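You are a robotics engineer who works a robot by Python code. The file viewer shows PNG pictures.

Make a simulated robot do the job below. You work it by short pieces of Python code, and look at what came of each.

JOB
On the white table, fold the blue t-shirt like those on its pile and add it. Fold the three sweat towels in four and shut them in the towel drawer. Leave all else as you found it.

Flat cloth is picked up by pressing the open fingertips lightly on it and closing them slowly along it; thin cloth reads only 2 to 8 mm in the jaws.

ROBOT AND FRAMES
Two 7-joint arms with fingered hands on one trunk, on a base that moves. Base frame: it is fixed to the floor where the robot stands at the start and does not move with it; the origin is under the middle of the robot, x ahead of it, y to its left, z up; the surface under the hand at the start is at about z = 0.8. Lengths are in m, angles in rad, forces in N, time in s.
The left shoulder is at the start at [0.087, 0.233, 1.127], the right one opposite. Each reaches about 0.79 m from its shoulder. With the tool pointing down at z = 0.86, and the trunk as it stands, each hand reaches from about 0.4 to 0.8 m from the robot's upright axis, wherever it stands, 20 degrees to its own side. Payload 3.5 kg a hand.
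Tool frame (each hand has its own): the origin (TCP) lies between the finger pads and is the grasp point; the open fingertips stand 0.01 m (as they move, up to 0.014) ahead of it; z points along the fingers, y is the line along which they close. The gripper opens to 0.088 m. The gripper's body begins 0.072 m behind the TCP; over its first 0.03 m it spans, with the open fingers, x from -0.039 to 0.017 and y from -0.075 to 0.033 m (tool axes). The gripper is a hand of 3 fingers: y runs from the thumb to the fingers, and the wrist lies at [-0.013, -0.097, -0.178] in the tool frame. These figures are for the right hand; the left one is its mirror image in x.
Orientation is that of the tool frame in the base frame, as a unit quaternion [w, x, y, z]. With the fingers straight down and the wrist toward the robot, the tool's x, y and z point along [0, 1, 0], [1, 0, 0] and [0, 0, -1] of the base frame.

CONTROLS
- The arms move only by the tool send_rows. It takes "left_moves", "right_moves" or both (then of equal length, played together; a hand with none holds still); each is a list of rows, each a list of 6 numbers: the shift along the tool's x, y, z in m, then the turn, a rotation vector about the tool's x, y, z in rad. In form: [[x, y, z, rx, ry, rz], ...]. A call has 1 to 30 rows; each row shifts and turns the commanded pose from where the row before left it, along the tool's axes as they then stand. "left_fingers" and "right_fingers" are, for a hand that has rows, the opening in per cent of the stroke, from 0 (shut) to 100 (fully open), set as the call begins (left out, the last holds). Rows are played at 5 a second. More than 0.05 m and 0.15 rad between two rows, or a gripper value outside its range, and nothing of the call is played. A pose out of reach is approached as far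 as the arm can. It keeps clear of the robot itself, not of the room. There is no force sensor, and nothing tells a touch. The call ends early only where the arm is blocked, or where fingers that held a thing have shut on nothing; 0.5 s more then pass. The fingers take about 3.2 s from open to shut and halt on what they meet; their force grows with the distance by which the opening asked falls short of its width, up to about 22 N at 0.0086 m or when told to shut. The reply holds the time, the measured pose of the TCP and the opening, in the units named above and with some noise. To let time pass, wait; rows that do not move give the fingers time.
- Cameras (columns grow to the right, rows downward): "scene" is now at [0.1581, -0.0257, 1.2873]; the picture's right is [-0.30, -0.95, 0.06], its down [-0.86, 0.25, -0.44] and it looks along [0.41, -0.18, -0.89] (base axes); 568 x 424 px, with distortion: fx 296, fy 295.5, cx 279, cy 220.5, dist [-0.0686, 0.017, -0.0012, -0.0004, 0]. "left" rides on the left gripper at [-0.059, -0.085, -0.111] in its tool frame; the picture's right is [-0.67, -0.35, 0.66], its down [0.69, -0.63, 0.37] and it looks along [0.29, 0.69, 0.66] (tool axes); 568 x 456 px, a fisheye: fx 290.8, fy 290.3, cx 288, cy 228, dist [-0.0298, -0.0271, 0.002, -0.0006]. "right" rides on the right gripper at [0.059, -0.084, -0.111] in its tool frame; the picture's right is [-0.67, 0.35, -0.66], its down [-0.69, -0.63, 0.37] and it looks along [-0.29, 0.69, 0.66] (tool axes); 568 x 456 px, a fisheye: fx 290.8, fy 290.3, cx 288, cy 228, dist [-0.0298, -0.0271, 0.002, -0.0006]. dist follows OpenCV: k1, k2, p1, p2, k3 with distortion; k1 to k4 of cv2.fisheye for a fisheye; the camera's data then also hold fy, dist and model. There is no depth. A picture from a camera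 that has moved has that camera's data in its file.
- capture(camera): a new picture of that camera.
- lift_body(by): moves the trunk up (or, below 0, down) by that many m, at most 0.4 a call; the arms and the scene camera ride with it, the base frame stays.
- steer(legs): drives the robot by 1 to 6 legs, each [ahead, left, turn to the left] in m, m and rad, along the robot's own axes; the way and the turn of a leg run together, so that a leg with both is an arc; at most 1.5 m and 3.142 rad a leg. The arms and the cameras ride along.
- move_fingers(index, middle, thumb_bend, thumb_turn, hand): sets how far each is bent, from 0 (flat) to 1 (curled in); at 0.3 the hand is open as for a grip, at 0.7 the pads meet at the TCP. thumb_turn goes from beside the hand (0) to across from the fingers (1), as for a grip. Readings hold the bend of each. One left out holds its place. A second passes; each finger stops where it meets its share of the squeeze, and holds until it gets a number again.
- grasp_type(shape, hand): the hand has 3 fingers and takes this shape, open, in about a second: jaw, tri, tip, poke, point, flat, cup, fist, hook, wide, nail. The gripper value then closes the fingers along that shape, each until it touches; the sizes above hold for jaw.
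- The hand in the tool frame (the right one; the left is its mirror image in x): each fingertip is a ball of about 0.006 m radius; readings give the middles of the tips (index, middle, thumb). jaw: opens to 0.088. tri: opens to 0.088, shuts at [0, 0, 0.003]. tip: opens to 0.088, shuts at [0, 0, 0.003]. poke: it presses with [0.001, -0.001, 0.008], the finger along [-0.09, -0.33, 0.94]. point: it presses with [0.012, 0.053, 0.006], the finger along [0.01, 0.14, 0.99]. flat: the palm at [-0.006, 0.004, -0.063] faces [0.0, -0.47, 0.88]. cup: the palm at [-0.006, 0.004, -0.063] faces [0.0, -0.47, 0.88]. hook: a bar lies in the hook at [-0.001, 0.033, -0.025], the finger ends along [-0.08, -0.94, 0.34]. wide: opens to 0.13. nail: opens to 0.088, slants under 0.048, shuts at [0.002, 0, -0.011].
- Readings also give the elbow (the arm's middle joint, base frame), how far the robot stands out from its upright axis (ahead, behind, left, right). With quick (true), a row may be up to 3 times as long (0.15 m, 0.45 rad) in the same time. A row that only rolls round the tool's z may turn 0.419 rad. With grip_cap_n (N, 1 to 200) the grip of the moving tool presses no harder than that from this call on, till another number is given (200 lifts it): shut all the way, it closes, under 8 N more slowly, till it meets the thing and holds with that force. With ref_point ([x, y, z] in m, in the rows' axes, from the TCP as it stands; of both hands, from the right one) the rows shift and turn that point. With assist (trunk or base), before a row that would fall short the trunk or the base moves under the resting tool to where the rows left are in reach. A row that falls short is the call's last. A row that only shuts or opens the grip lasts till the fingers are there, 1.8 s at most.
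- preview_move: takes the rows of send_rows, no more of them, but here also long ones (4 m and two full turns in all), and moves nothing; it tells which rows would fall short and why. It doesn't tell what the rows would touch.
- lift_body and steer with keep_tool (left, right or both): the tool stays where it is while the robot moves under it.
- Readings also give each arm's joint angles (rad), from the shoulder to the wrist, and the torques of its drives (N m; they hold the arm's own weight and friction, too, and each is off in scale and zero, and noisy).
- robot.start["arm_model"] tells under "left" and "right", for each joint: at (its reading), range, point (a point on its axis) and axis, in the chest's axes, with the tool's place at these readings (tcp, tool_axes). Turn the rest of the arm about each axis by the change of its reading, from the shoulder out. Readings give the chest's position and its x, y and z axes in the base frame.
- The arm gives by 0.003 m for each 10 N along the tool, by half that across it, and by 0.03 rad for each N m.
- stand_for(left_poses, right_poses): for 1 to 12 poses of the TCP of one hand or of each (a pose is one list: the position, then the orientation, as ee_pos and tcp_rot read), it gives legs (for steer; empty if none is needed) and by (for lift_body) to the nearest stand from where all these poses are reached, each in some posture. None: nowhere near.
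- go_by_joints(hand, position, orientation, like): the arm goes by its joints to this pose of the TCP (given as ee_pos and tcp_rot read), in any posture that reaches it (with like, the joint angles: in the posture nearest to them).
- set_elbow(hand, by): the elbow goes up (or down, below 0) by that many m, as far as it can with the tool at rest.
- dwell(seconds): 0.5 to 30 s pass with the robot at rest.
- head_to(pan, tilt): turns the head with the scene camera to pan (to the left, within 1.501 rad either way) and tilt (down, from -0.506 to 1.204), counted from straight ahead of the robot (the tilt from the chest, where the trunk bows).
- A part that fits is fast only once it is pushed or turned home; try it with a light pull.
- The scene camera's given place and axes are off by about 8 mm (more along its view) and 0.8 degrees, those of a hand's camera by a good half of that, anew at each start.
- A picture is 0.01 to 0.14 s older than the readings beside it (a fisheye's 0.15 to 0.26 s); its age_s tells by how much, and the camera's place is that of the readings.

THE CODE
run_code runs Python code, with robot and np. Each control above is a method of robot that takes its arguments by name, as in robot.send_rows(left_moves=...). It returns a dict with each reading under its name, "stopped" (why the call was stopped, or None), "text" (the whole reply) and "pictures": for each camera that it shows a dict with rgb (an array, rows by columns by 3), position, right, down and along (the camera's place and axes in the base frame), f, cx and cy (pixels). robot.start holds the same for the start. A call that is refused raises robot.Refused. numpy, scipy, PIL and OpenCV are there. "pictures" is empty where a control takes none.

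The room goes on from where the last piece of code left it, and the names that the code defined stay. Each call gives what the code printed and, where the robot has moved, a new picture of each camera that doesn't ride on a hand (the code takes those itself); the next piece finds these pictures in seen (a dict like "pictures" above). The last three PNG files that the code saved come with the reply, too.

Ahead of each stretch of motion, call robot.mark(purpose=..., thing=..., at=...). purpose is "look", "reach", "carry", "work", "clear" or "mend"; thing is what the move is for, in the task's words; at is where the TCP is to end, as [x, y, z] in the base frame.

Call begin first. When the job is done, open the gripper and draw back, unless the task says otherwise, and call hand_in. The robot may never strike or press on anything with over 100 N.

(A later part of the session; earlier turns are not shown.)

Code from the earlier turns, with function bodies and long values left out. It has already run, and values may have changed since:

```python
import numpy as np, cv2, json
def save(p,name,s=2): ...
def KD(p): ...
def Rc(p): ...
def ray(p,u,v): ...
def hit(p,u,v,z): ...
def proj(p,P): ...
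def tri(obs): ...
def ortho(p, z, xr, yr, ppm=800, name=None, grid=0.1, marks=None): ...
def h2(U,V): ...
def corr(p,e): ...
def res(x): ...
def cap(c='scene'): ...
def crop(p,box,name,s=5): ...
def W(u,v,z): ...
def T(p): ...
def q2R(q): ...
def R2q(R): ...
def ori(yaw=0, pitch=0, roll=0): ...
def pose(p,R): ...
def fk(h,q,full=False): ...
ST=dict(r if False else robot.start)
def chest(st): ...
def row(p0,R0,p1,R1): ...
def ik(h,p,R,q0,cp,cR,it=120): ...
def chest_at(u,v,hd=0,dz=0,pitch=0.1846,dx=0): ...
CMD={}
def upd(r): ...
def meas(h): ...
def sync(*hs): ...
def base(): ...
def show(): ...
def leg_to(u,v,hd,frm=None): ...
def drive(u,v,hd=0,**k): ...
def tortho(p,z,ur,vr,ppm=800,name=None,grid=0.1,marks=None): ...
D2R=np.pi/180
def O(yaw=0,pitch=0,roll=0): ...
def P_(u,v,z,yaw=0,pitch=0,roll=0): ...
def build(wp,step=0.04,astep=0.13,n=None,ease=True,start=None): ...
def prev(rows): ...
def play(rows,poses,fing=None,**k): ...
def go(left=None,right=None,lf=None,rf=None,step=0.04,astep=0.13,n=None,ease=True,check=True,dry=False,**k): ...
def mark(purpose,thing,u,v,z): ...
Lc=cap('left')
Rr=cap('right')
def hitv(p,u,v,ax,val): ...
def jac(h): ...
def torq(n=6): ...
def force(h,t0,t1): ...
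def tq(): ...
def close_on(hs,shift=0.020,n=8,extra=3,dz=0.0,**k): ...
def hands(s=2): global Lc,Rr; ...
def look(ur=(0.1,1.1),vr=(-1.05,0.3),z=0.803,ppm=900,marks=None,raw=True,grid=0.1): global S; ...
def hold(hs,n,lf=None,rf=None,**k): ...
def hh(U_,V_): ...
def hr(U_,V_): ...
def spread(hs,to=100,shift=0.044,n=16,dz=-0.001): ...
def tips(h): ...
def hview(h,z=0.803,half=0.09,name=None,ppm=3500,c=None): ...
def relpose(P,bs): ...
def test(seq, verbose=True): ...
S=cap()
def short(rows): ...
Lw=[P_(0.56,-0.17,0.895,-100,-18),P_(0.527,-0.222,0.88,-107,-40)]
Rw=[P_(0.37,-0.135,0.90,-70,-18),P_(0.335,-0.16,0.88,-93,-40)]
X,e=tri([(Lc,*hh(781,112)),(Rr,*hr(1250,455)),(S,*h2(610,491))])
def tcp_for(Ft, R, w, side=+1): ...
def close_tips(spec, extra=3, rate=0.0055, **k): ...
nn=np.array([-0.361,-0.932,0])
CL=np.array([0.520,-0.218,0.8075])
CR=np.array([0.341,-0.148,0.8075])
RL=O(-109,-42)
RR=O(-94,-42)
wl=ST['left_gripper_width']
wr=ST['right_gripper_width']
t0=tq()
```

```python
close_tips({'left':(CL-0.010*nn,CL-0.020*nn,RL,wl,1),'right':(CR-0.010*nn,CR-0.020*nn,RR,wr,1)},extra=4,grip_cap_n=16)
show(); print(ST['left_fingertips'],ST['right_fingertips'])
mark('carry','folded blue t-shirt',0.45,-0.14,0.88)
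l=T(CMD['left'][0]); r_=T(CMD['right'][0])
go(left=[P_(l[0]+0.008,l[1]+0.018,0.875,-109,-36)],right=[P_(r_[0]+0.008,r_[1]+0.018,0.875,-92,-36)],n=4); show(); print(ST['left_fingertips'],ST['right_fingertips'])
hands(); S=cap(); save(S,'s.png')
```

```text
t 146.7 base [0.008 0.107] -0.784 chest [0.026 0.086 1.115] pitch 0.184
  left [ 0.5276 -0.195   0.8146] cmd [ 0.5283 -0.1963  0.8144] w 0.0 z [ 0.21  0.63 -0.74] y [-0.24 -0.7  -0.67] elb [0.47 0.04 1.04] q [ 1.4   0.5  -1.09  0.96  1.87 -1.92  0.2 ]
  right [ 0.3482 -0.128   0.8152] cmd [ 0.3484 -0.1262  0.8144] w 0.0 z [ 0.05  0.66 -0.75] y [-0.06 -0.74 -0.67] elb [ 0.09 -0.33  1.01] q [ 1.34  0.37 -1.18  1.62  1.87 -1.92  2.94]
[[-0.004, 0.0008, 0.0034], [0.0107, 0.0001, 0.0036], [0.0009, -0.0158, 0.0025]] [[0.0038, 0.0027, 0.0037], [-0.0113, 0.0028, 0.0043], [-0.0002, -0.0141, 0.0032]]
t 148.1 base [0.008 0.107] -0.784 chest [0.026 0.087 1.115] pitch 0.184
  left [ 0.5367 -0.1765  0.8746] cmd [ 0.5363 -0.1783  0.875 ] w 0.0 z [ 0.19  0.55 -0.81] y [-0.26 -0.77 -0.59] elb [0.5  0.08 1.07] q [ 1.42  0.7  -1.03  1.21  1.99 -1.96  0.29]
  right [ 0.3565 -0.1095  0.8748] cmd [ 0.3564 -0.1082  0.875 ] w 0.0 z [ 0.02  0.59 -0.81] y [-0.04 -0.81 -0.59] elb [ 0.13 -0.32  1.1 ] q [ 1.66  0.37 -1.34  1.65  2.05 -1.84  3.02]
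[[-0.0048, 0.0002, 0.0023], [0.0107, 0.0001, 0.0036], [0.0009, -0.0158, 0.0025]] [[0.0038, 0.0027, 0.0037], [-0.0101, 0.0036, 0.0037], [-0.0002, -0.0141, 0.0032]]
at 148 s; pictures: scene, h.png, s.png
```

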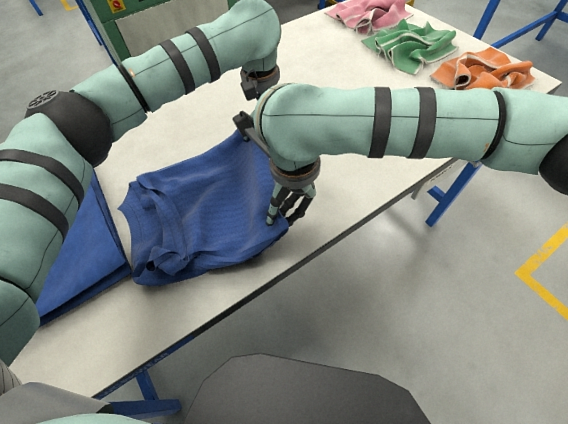

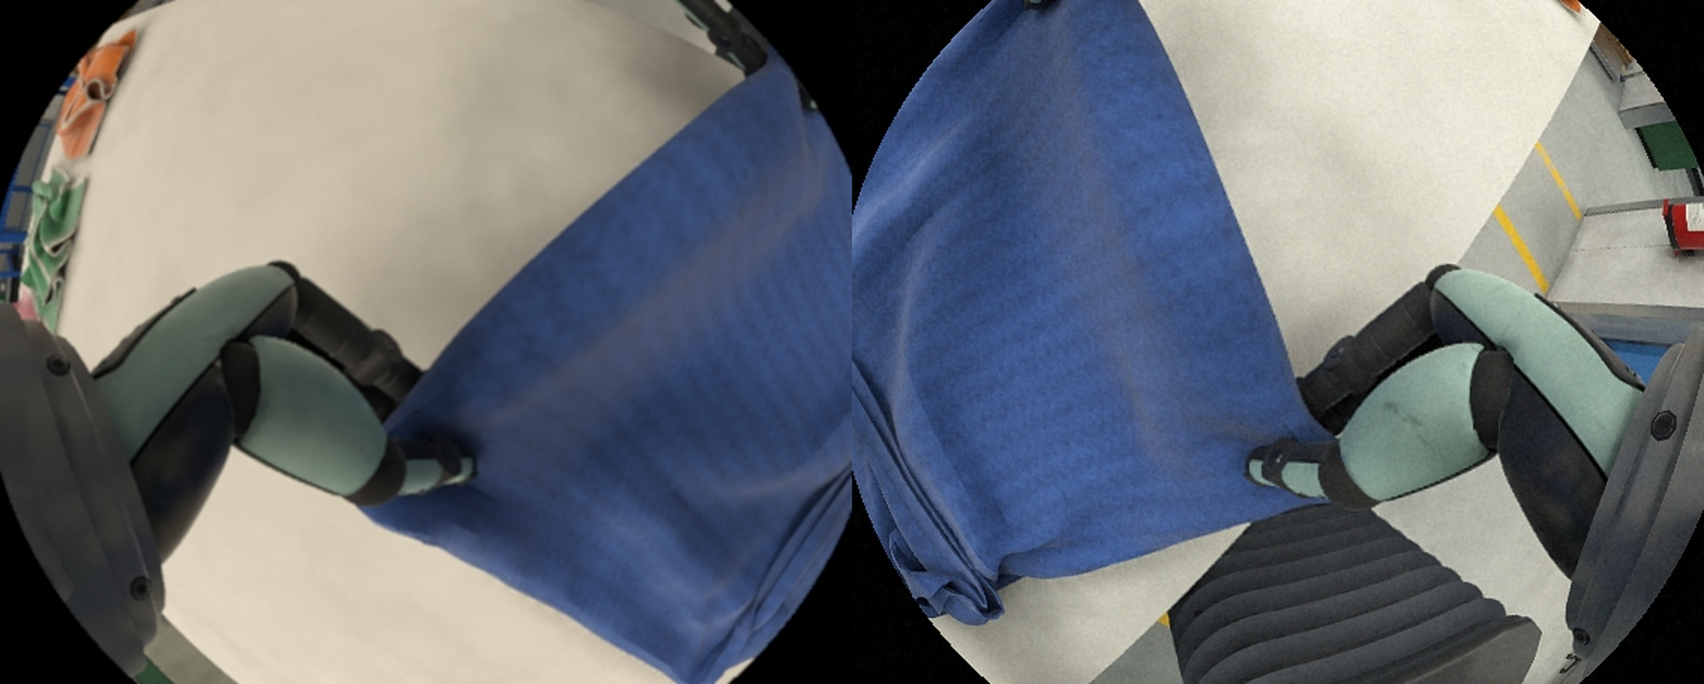

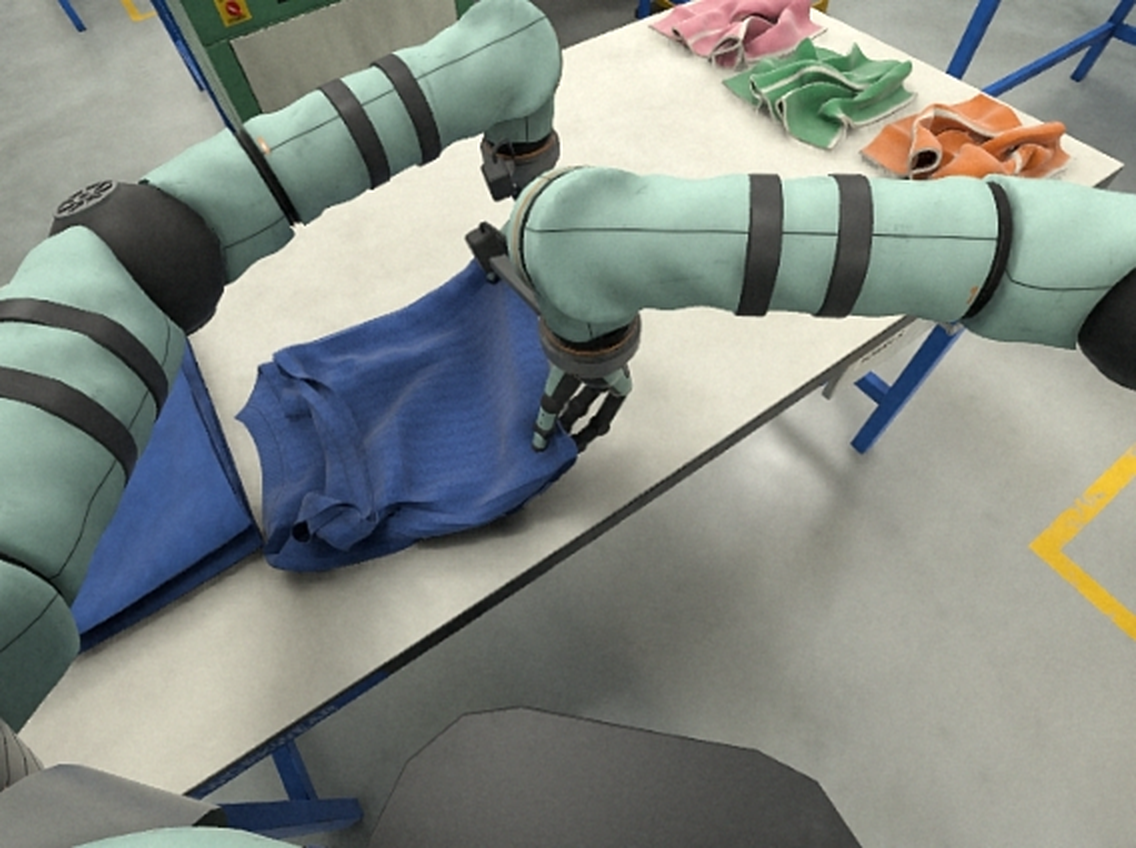

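```python
def pair(cu,cv,z,psi,sep,pitch,dl=0,dr=0):
    a=psi*D2R; s_=np.array([-np.sin(a),np.cos(a)])*sep/2
    return P_(cu+s_[0],cv+s_[1],z,psi+dl,pitch),P_(cu-s_[0],cv-s_[1],z,psi+dr,pitch)
def gopair(lst,**k):
    P=[pair(*a) for a in lst]; return go(left=[p[0] for p in P],right=[p[1] for p in P],**k)
path=[(0.475,-0.125,0.96,-104,0.197,-25,0,20),(0.49,-0.13,1.07,-92,0.198,-10,0,20),(0.485,-0.17,1.17,-76,0.198,4,0,17),(0.43,-0.26,1.215,-48,0.198,15,0,12)]
gopair(path,dry=True)
```

```text
15 every row is in reach
at 148 s; pictures: scene
```

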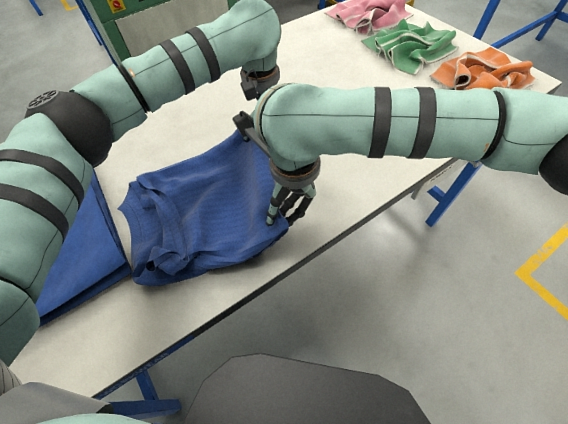

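```python
path2=[(0.478,-0.12,0.96,-106,0.197,-25,0,22),(0.50,-0.115,1.08,-98,0.198,-10,0,24),(0.495,-0.15,1.18,-82,0.198,4,0,20),(0.43,-0.26,1.215,-48,0.198,15,0,12)]
if gopair(path2,dry=True): path=path2
gopair(path,step=0.022,astep=0.075); show()
upd(robot.head_to(pan=0.0,tilt=0.62))
hands(); S=cap(); save(S,'s.png')
```

```text
16 every row is in reach
t 154.0 base [0.008 0.107] -0.784 chest [0.026 0.087 1.116] pitch 0.183
  left [ 0.5031 -0.1913  1.2146] cmd [ 0.5036 -0.1938  1.215 ] w 0.0 z [ 0.18 -0.2  -0.96] y [ 0.65 -0.71  0.27] elb [0.51 0.17 1.24] q [ 1.92  1.12 -0.96  1.8   1.8  -1.87  1.64]
  right [ 0.3548 -0.3265  1.2155] cmd [ 0.3564 -0.3262  1.215 ] w 0.0 z [ 0.21 -0.16 -0.96] y [ 0.78 -0.57  0.26] elb [ 0.01 -0.38  1.24] q [ 1.94  0.89 -0.91  1.74  1.78 -1.97  1.71]
at 156 s; pictures: scene, h.png, s.png
```

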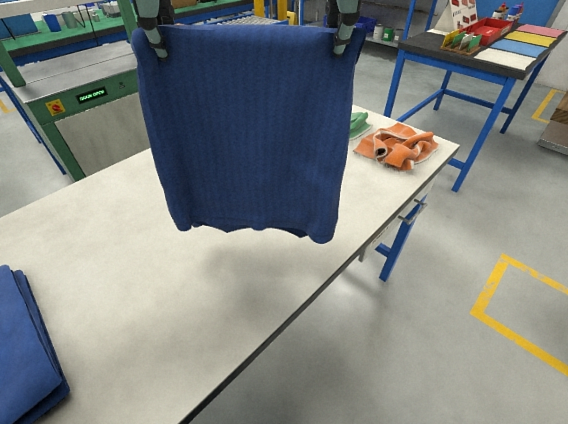

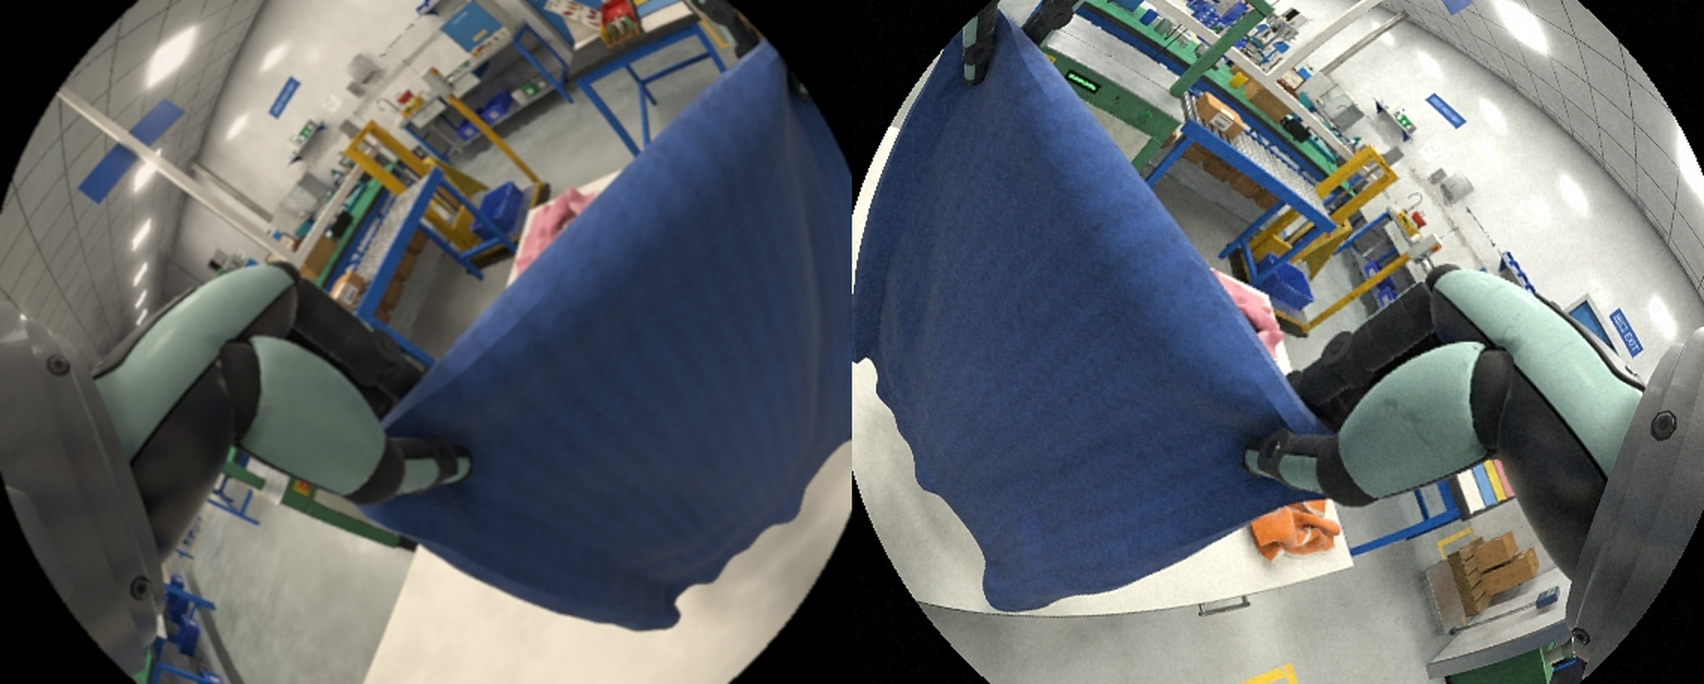

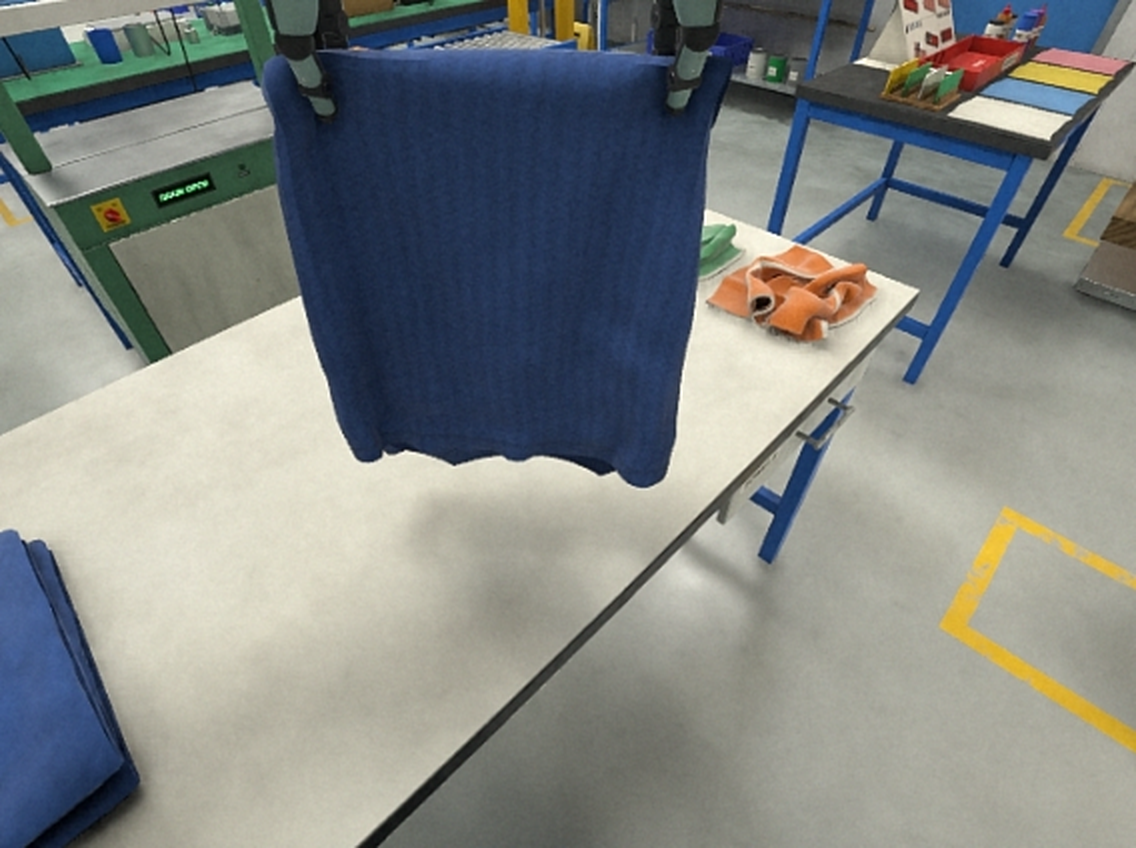

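```python
for a,b in [((367,461),('L',665,628)),((645,486),('R',1005,610))]:
    o=(Lc,*hh(*b[1:])) if b[0]=='L' else (Rr,*hr(*b[1:]))
    X,e=tri([(S,*h2(*a)),o]); print(T(X).round(3),np.round(e,4))
mark('carry','folded blue t-shirt, to its pile',0.78,0.275,1.2)
drive(-0.005,0.275,0); show()
gopair([(0.785,0.275,1.195,0,0.198,26,0,8)],step=0.025); show()
hands(); S=cap(); save(S,'s.png')
```

```text
[ 0.493 -0.13   0.942] [0.0032 0.0032]
[ 0.307 -0.288  0.926] [0.004 0.004]
t 158.3 base [-0.002  0.276] -0.021 chest [0.025 0.276 1.116] pitch 0.183
  left [0.5618 0.4065 1.2142] cmd [0.5618 0.4065 1.2142] w 0.0 z [ 0.26 -0.02 -0.97] y [ 0.96 -0.07  0.26] elb [0.32 0.67 1.24] q [ 1.92  1.12 -0.96  1.8   1.8  -1.87  1.64]
  right [0.549  0.2063 1.2156] cmd [0.549  0.2063 1.2156] w 0.0 z [ 0.26  0.03 -0.96] y [0.96 0.13 0.26] elb [ 0.34 -0.07  1.24] q [ 1.94  0.89 -0.9   1.74  1.78 -1.96  1.7 ]
t 162.1 base [-0.002  0.276] -0.021 chest [0.025 0.277 1.116] pitch 0.184
  left [0.7837 0.3756 1.196 ] cmd [0.785 0.374 1.195] w 0.0 z [ 0.44  0.   -0.9 ] y [0.9  0.   0.44] elb [0.38 0.52 1.21] q [ 1.93  0.55 -0.98  0.71  1.17 -1.23  1.  ]
  right [0.7858 0.1772 1.1958] cmd [0.785 0.176 1.195] w 0.0 z [ 0.44  0.06 -0.9 ] y [0.89 0.13 0.44] elb [0.37 0.04 1.21] q [ 1.92  0.47 -0.83  0.58  1.2  -1.11  0.68]
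at 163 s; pictures: scene, h.png, s.png
```

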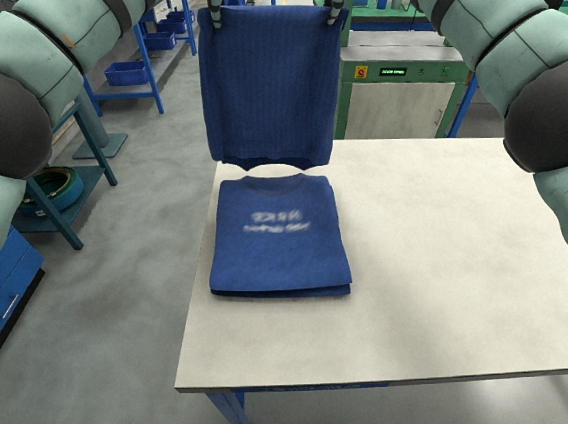

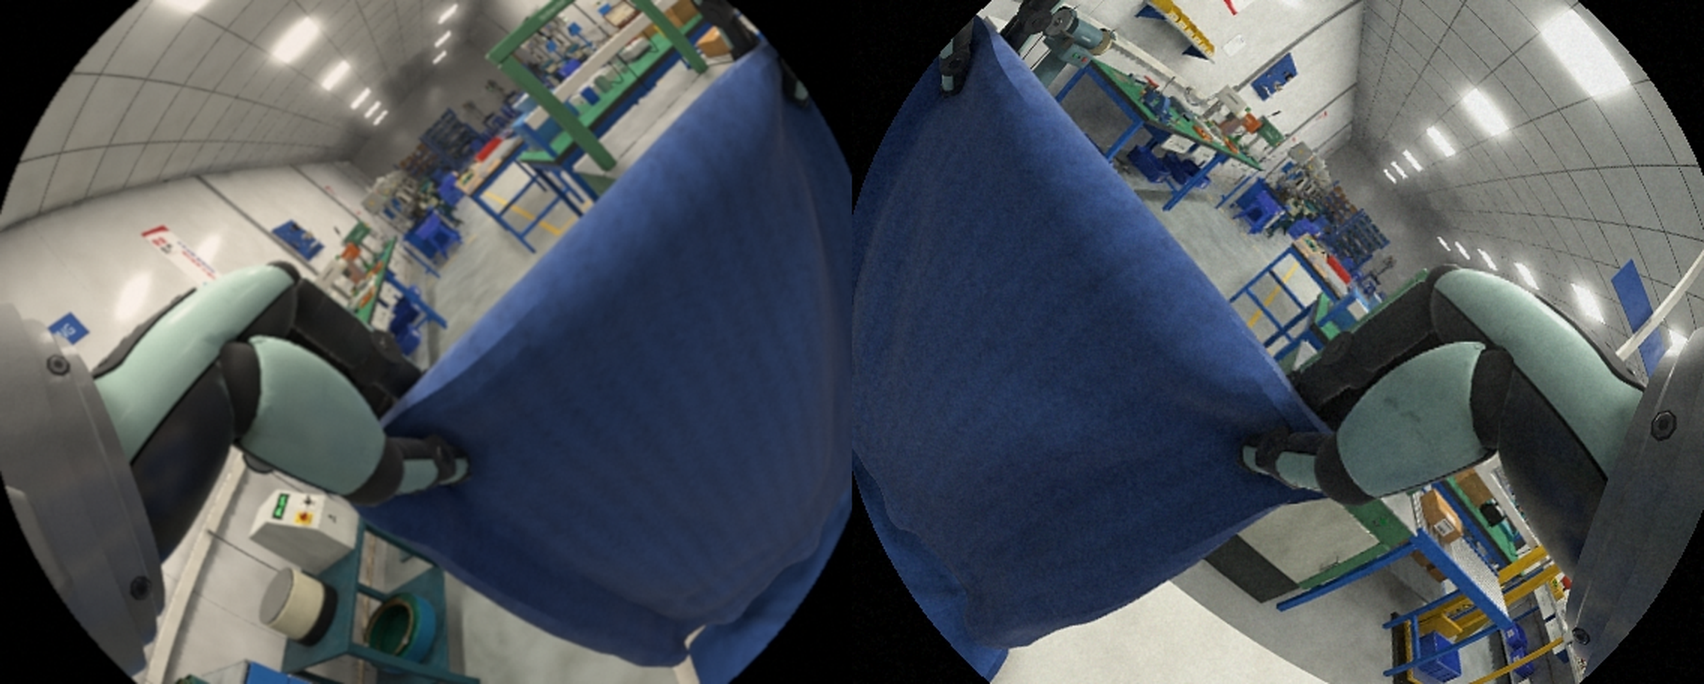

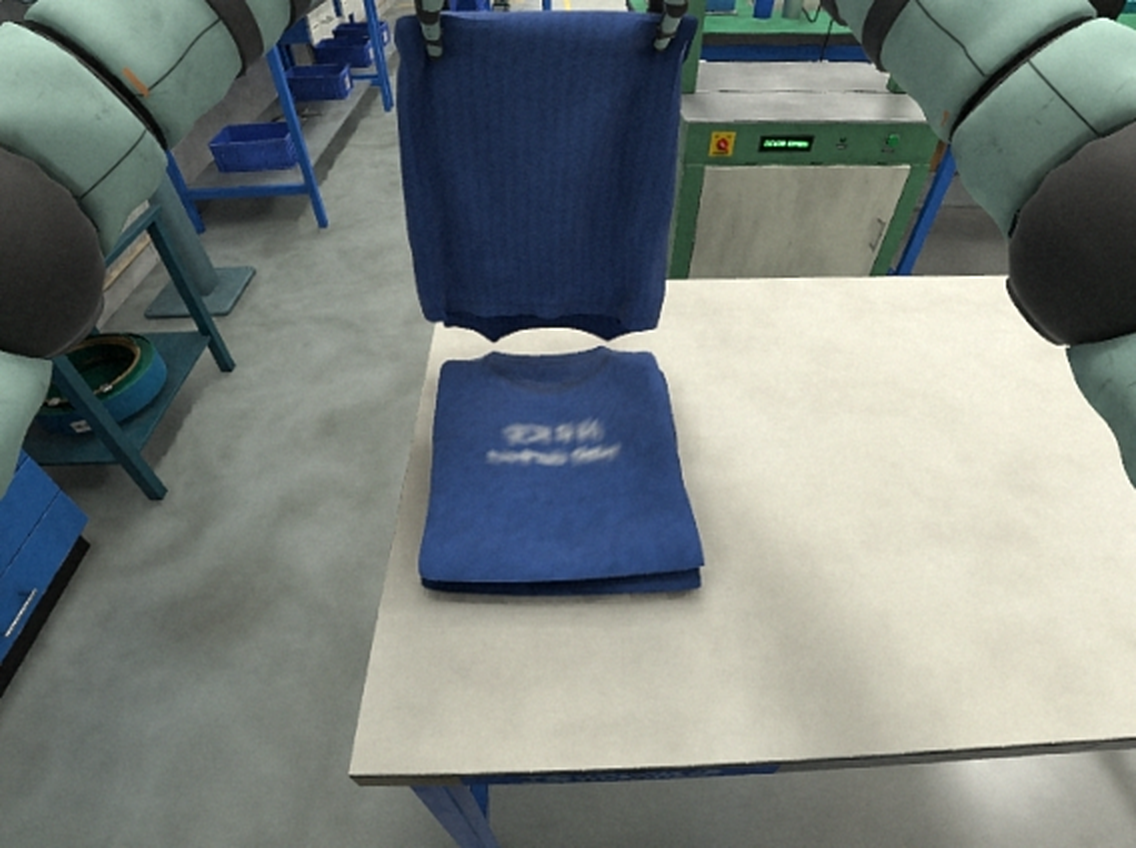

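```python
for nm,uv in dict(tipL=(495,341),tipR=(607,343),hemL=(430,322),hemR=(655,330)).items():
    print(nm,[T(hit(S,*h2(*uv),z)).round(3) for z in (0.86,0.875,0.89,0.905)])
for nm,uv,z in [('pile nl',(420,578),0.836),('pile nr',(704,565),0.838),('pile fl',(442,362),0.833),('pile fr',(652,352),0.833),('tipL',(493,352),0.823),('tipR',(601,346),0.823),('low nl',(427,590),0.81),('low nr',(701,588),0.81)]:
    print(nm,T(hit(S,*h2(*uv),z)).round(3))
X,e=tri([(S,*h2(430,322)),(Lc,*hh(672,665))]); print(T(X).round(3),e)
```

```text
tipL [array([0.785, 0.352, 0.86 ]), array([0.765, 0.349, 0.875]), array([0.744, 0.347, 0.89 ]), array([0.724, 0.345, 0.905])]
tipR [array([0.773, 0.21 , 0.86 ]), array([0.754, 0.213, 0.875]), array([0.734, 0.215, 0.89 ]), array([0.714, 0.218, 0.905])]
hemL [array([0.831, 0.44 , 0.86 ]), array([0.81 , 0.435, 0.875]), array([0.788, 0.43 , 0.89 ]), array([0.766, 0.424, 0.905])]
hemR [array([0.798, 0.146, 0.86 ]), array([0.778, 0.151, 0.875]), array([0.757, 0.155, 0.89 ]), array([0.736, 0.16 , 0.905])]
pile nl [0.459 0.409 0.836]
pile nr [0.462 0.146 0.838]
pile fl [0.78  0.423 0.833]
pile fr [0.787 0.149 0.833]
tipL [0.81  0.359 0.823]
tipR [0.816 0.213 0.823]
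low nl [0.462 0.407 0.81 ]
low nr [0.454 0.146 0.81 ]
[0.743 0.418 0.921] [0.0010434730960571146, 0.0010434730960569238]
at 163 s; pictures: none, as the robot has not moved
```

```python
drive(0.042,0.278,0); show()
gopair([(0.825,0.279,1.165,0,0.198,26,0,8),(0.775,0.279,1.135,0,0.198,26,0,8),(0.70,0.279,1.062,0,0.198,26,0,8),(0.66,0.279,1.022,0,0.198,26,0,8)],step=0.02); show()
hands(); S=cap(); save(S,'s.png')
```

```text
t 164.8 base [0.038 0.277] 0.004 chest [0.071 0.279 1.116] pitch 0.186
  left [0.8274 0.3952 1.1948] cmd [0.8274 0.3952 1.1948] w 0.0 z [ 0.44  0.02 -0.9 ] y [0.9  0.02 0.44] elb [0.42 0.53 1.21] q [ 1.93  0.55 -0.98  0.71  1.17 -1.23  1.  ]
  right [0.8337 0.1972 1.1952] cmd [0.8337 0.1972 1.1952] w 0.0 z [ 0.43  0.07 -0.9 ] y [0.89 0.15 0.44] elb [0.42 0.05 1.21] q [ 1.92  0.47 -0.83  0.58  1.21 -1.12  0.68]
t 168.8 base [0.038 0.277] 0.004 chest [0.067 0.279 1.117] pitch 0.182
  left [0.659  0.3774 1.0231] cmd [0.66  0.378 1.022] w 0.0 z [ 0.44 -0.   -0.9 ] y [0.9  0.   0.44] elb [0.39 0.66 1.11] q [ 1.48  0.89 -1.07  1.91  0.99 -1.68  1.86]
  right [0.656  0.1791 1.0221] cmd [0.66  0.18  1.022] w 0.0 z [ 0.44  0.06 -0.9 ] y [0.89 0.13 0.44] elb [ 0.38 -0.11  1.08] q [ 1.33  0.9  -0.89  1.94  0.95 -1.54  1.6 ]
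at 169 s; pictures: scene, h.png, s.png
```

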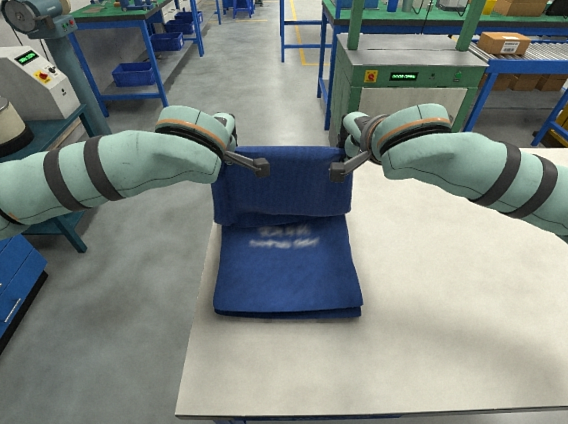

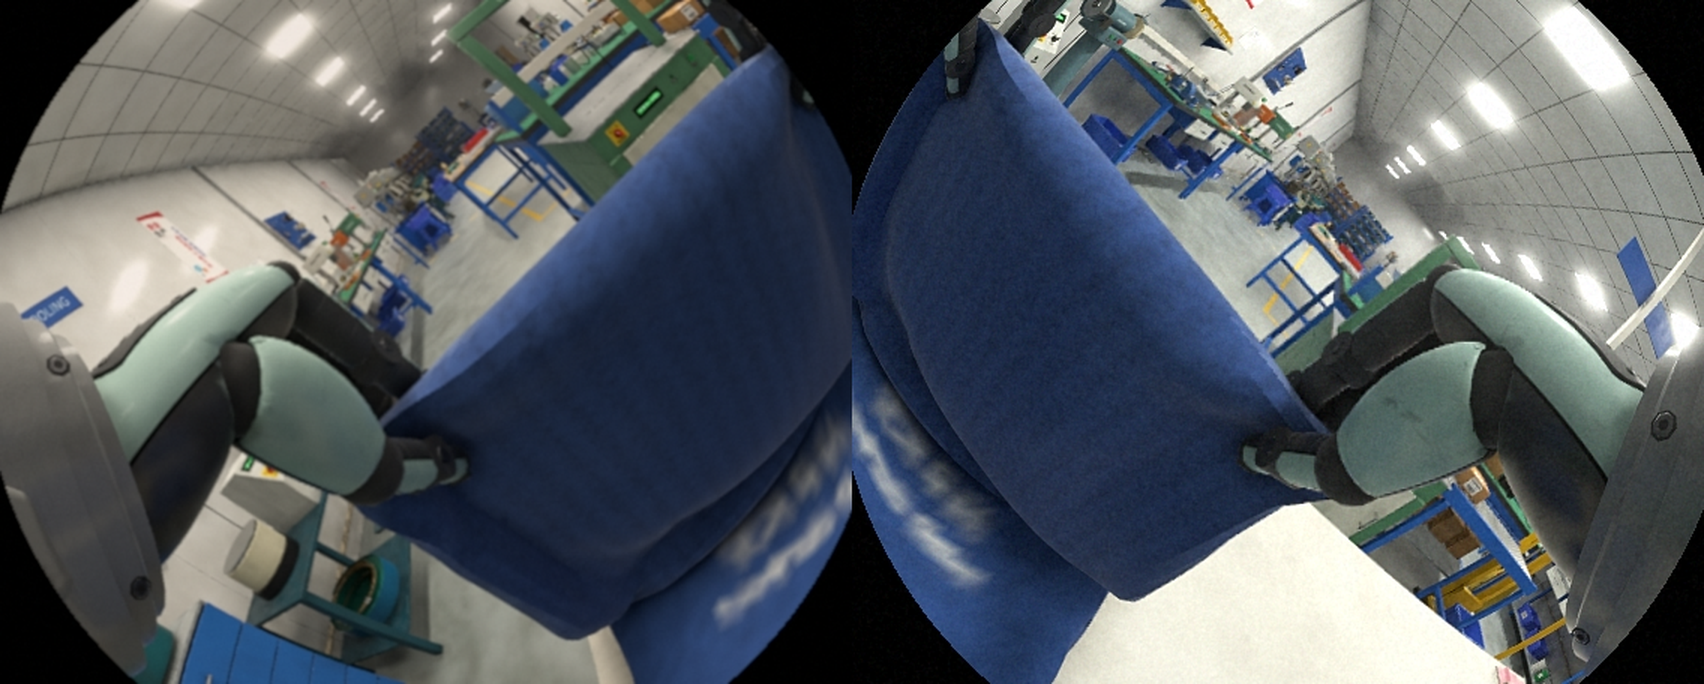

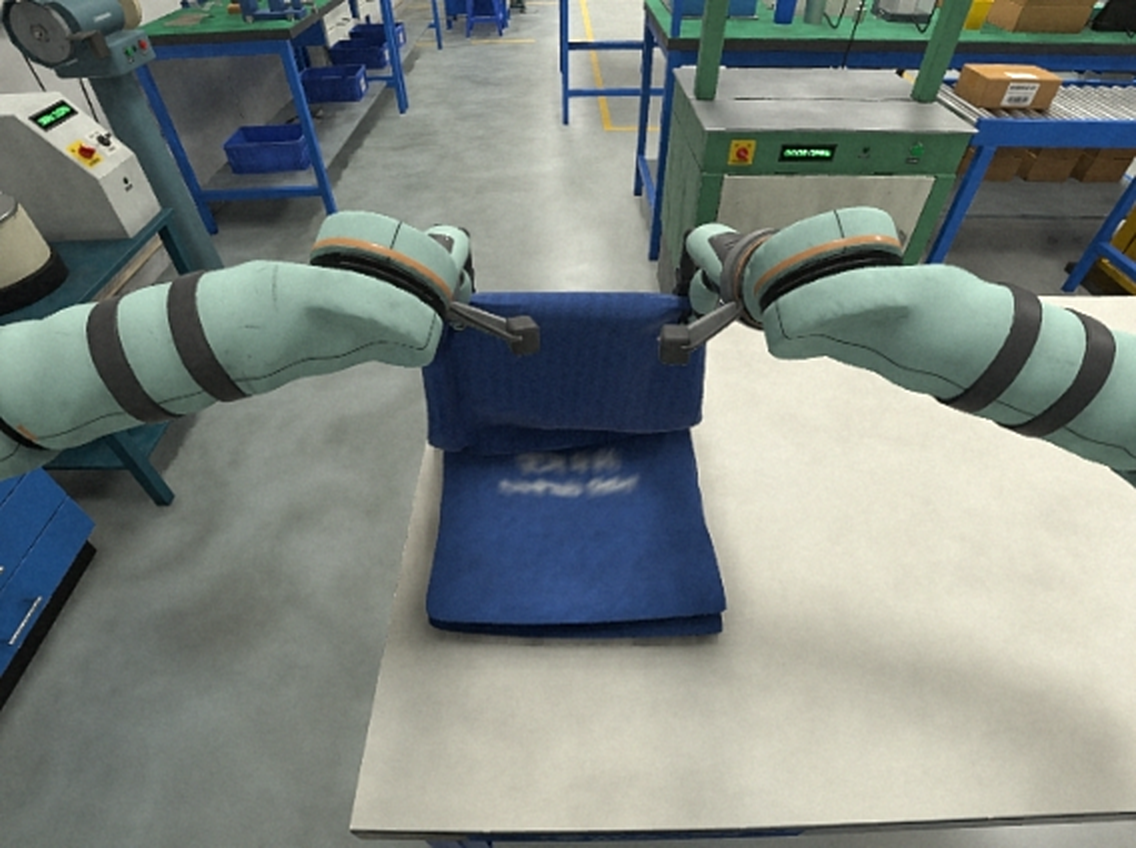

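```python
gopair([(0.595,0.279,0.962,0,0.198,28,0,8),(0.535,0.279,0.91,0,0.198,30,0,8)],step=0.02); show()
upd(robot.head_to(pan=0.0,tilt=0.85))
hands(); look(ur=(0.3,1.0),vr=(-0.05,0.6),ppm=1400,z=0.85,grid=0.05);
```

```text
t 171.5 base [0.038 0.277] 0.004 chest [0.067 0.279 1.116] pitch 0.182
  left [0.5338 0.3778 0.9105] cmd [0.535 0.378 0.91 ] w 0.0 z [ 0.5   0.   -0.87] y [0.87 0.   0.5 ] elb [0.36 0.68 1.02] q [ 1.16  0.86 -1.23  2.33  0.69 -2.06  2.27]
  right [0.5316 0.179  0.9096] cmd [0.535 0.18  0.91 ] w 0.0 z [ 0.49  0.07 -0.87] y [0.86 0.12 0.5 ] elb [ 0.33 -0.14  0.99] q [ 0.97  0.9  -1.05  2.36  0.54 -1.78  1.93]
at 173 s; pictures: scene, h.png, s.png, o.png
```

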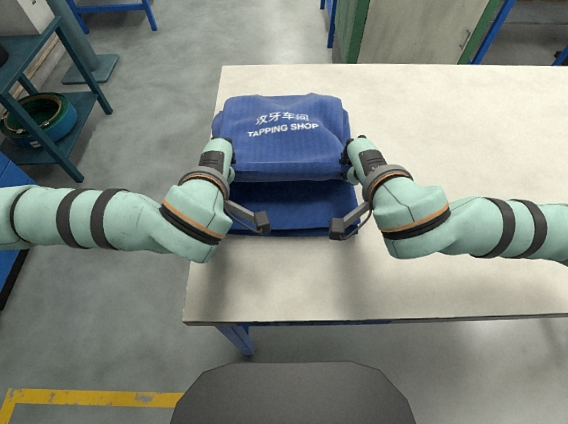

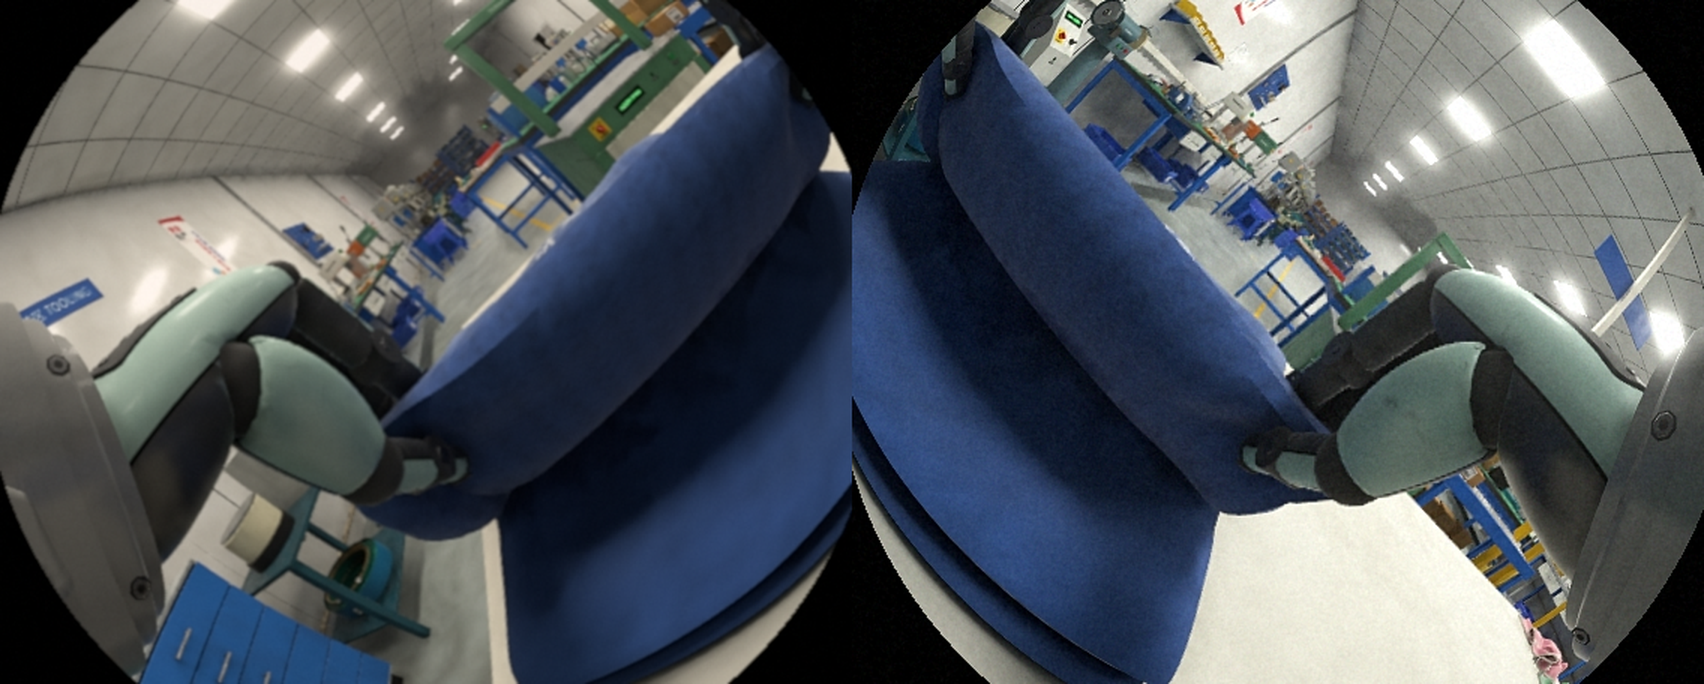

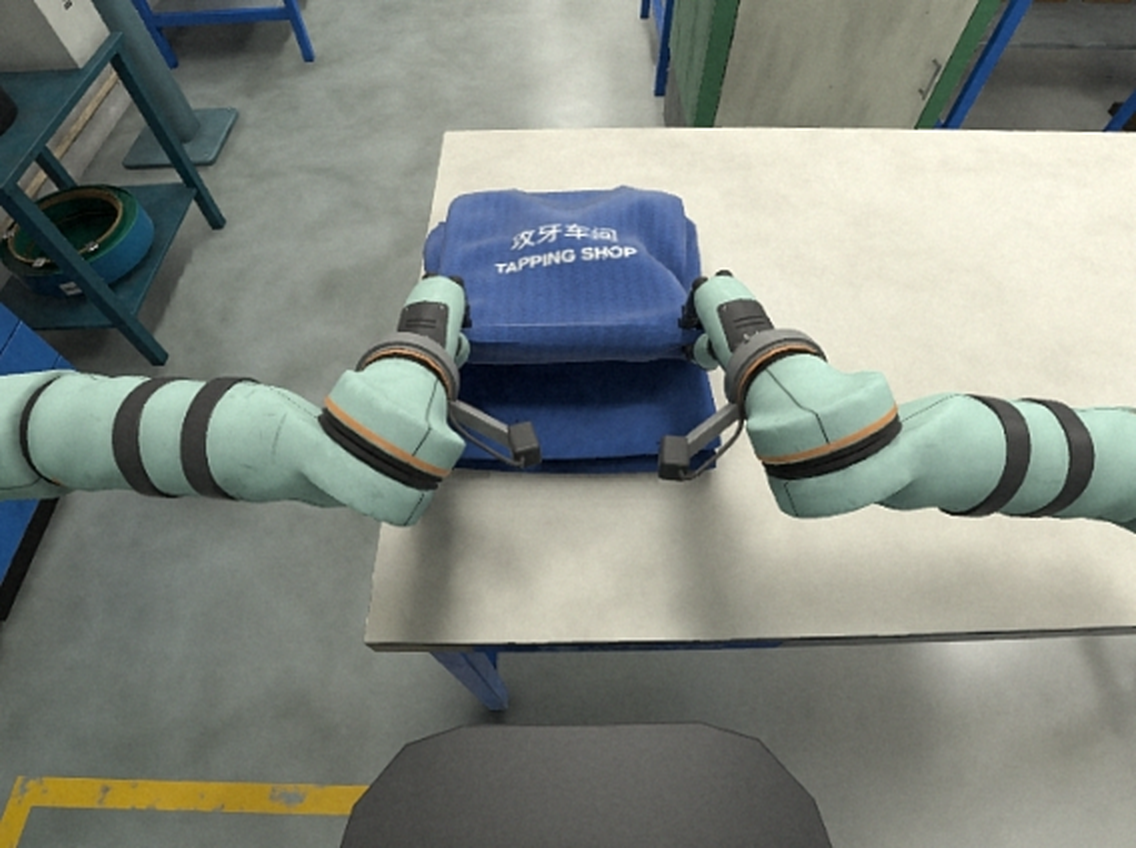

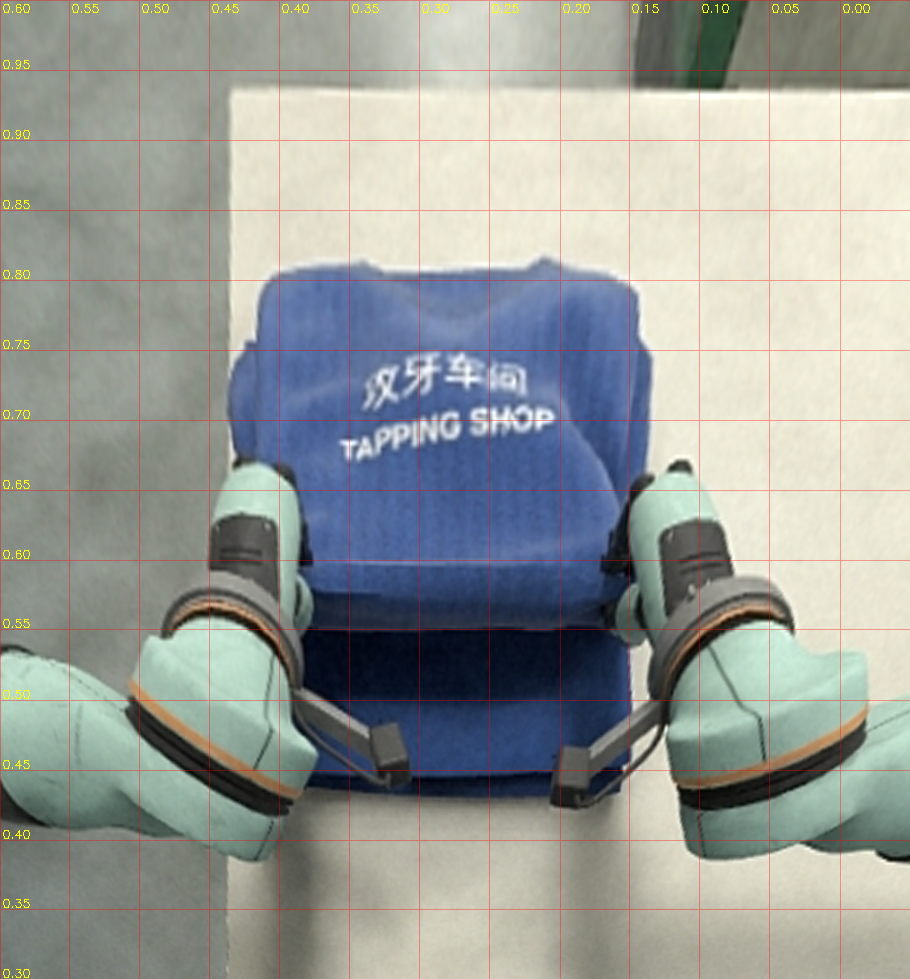

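```python
for pt,dl,dr in((30,0,8),(26,-6,10),(20,-10,14),(12,-14,18)):
    if gopair([(0.505,0.279,0.888,0,0.198,pt,dl,dr),(0.480,0.279,0.866,0,0.198,pt,dl,dr)],dry=True): break
print(pt)
gopair([(0.505,0.279,0.888,0,0.198,pt,dl,dr),(0.480,0.279,0.866,0,0.198,pt,dl,dr)],step=0.015); show()
hands(); look(ur=(0.3,1.0),vr=(-0.05,0.6),ppm=1400,z=0.86,grid=0.05);
```

```text
2 every row is in reach
30
t 174.4 base [0.038 0.276] 0.004 chest [0.067 0.279 1.115] pitch 0.183
  left [0.4792 0.3769 0.8671] cmd [0.48  0.378 0.866] w 0.0 z [ 0.5   0.   -0.87] y [0.87 0.   0.5 ] elb [0.33 0.67 0.97] q [ 1.    0.8  -1.33  2.41  0.56 -2.22  2.37]
  right [0.4768 0.179  0.8662] cmd [0.48  0.18  0.866] w 0.0 z [ 0.5   0.07 -0.86] y [0.85 0.12 0.5 ] elb [ 0.3  -0.14  0.95] q [ 0.82  0.87 -1.17  2.45  0.33 -1.87  2.01]
at 175 s; pictures: scene, h.png, s.png, o.png
```

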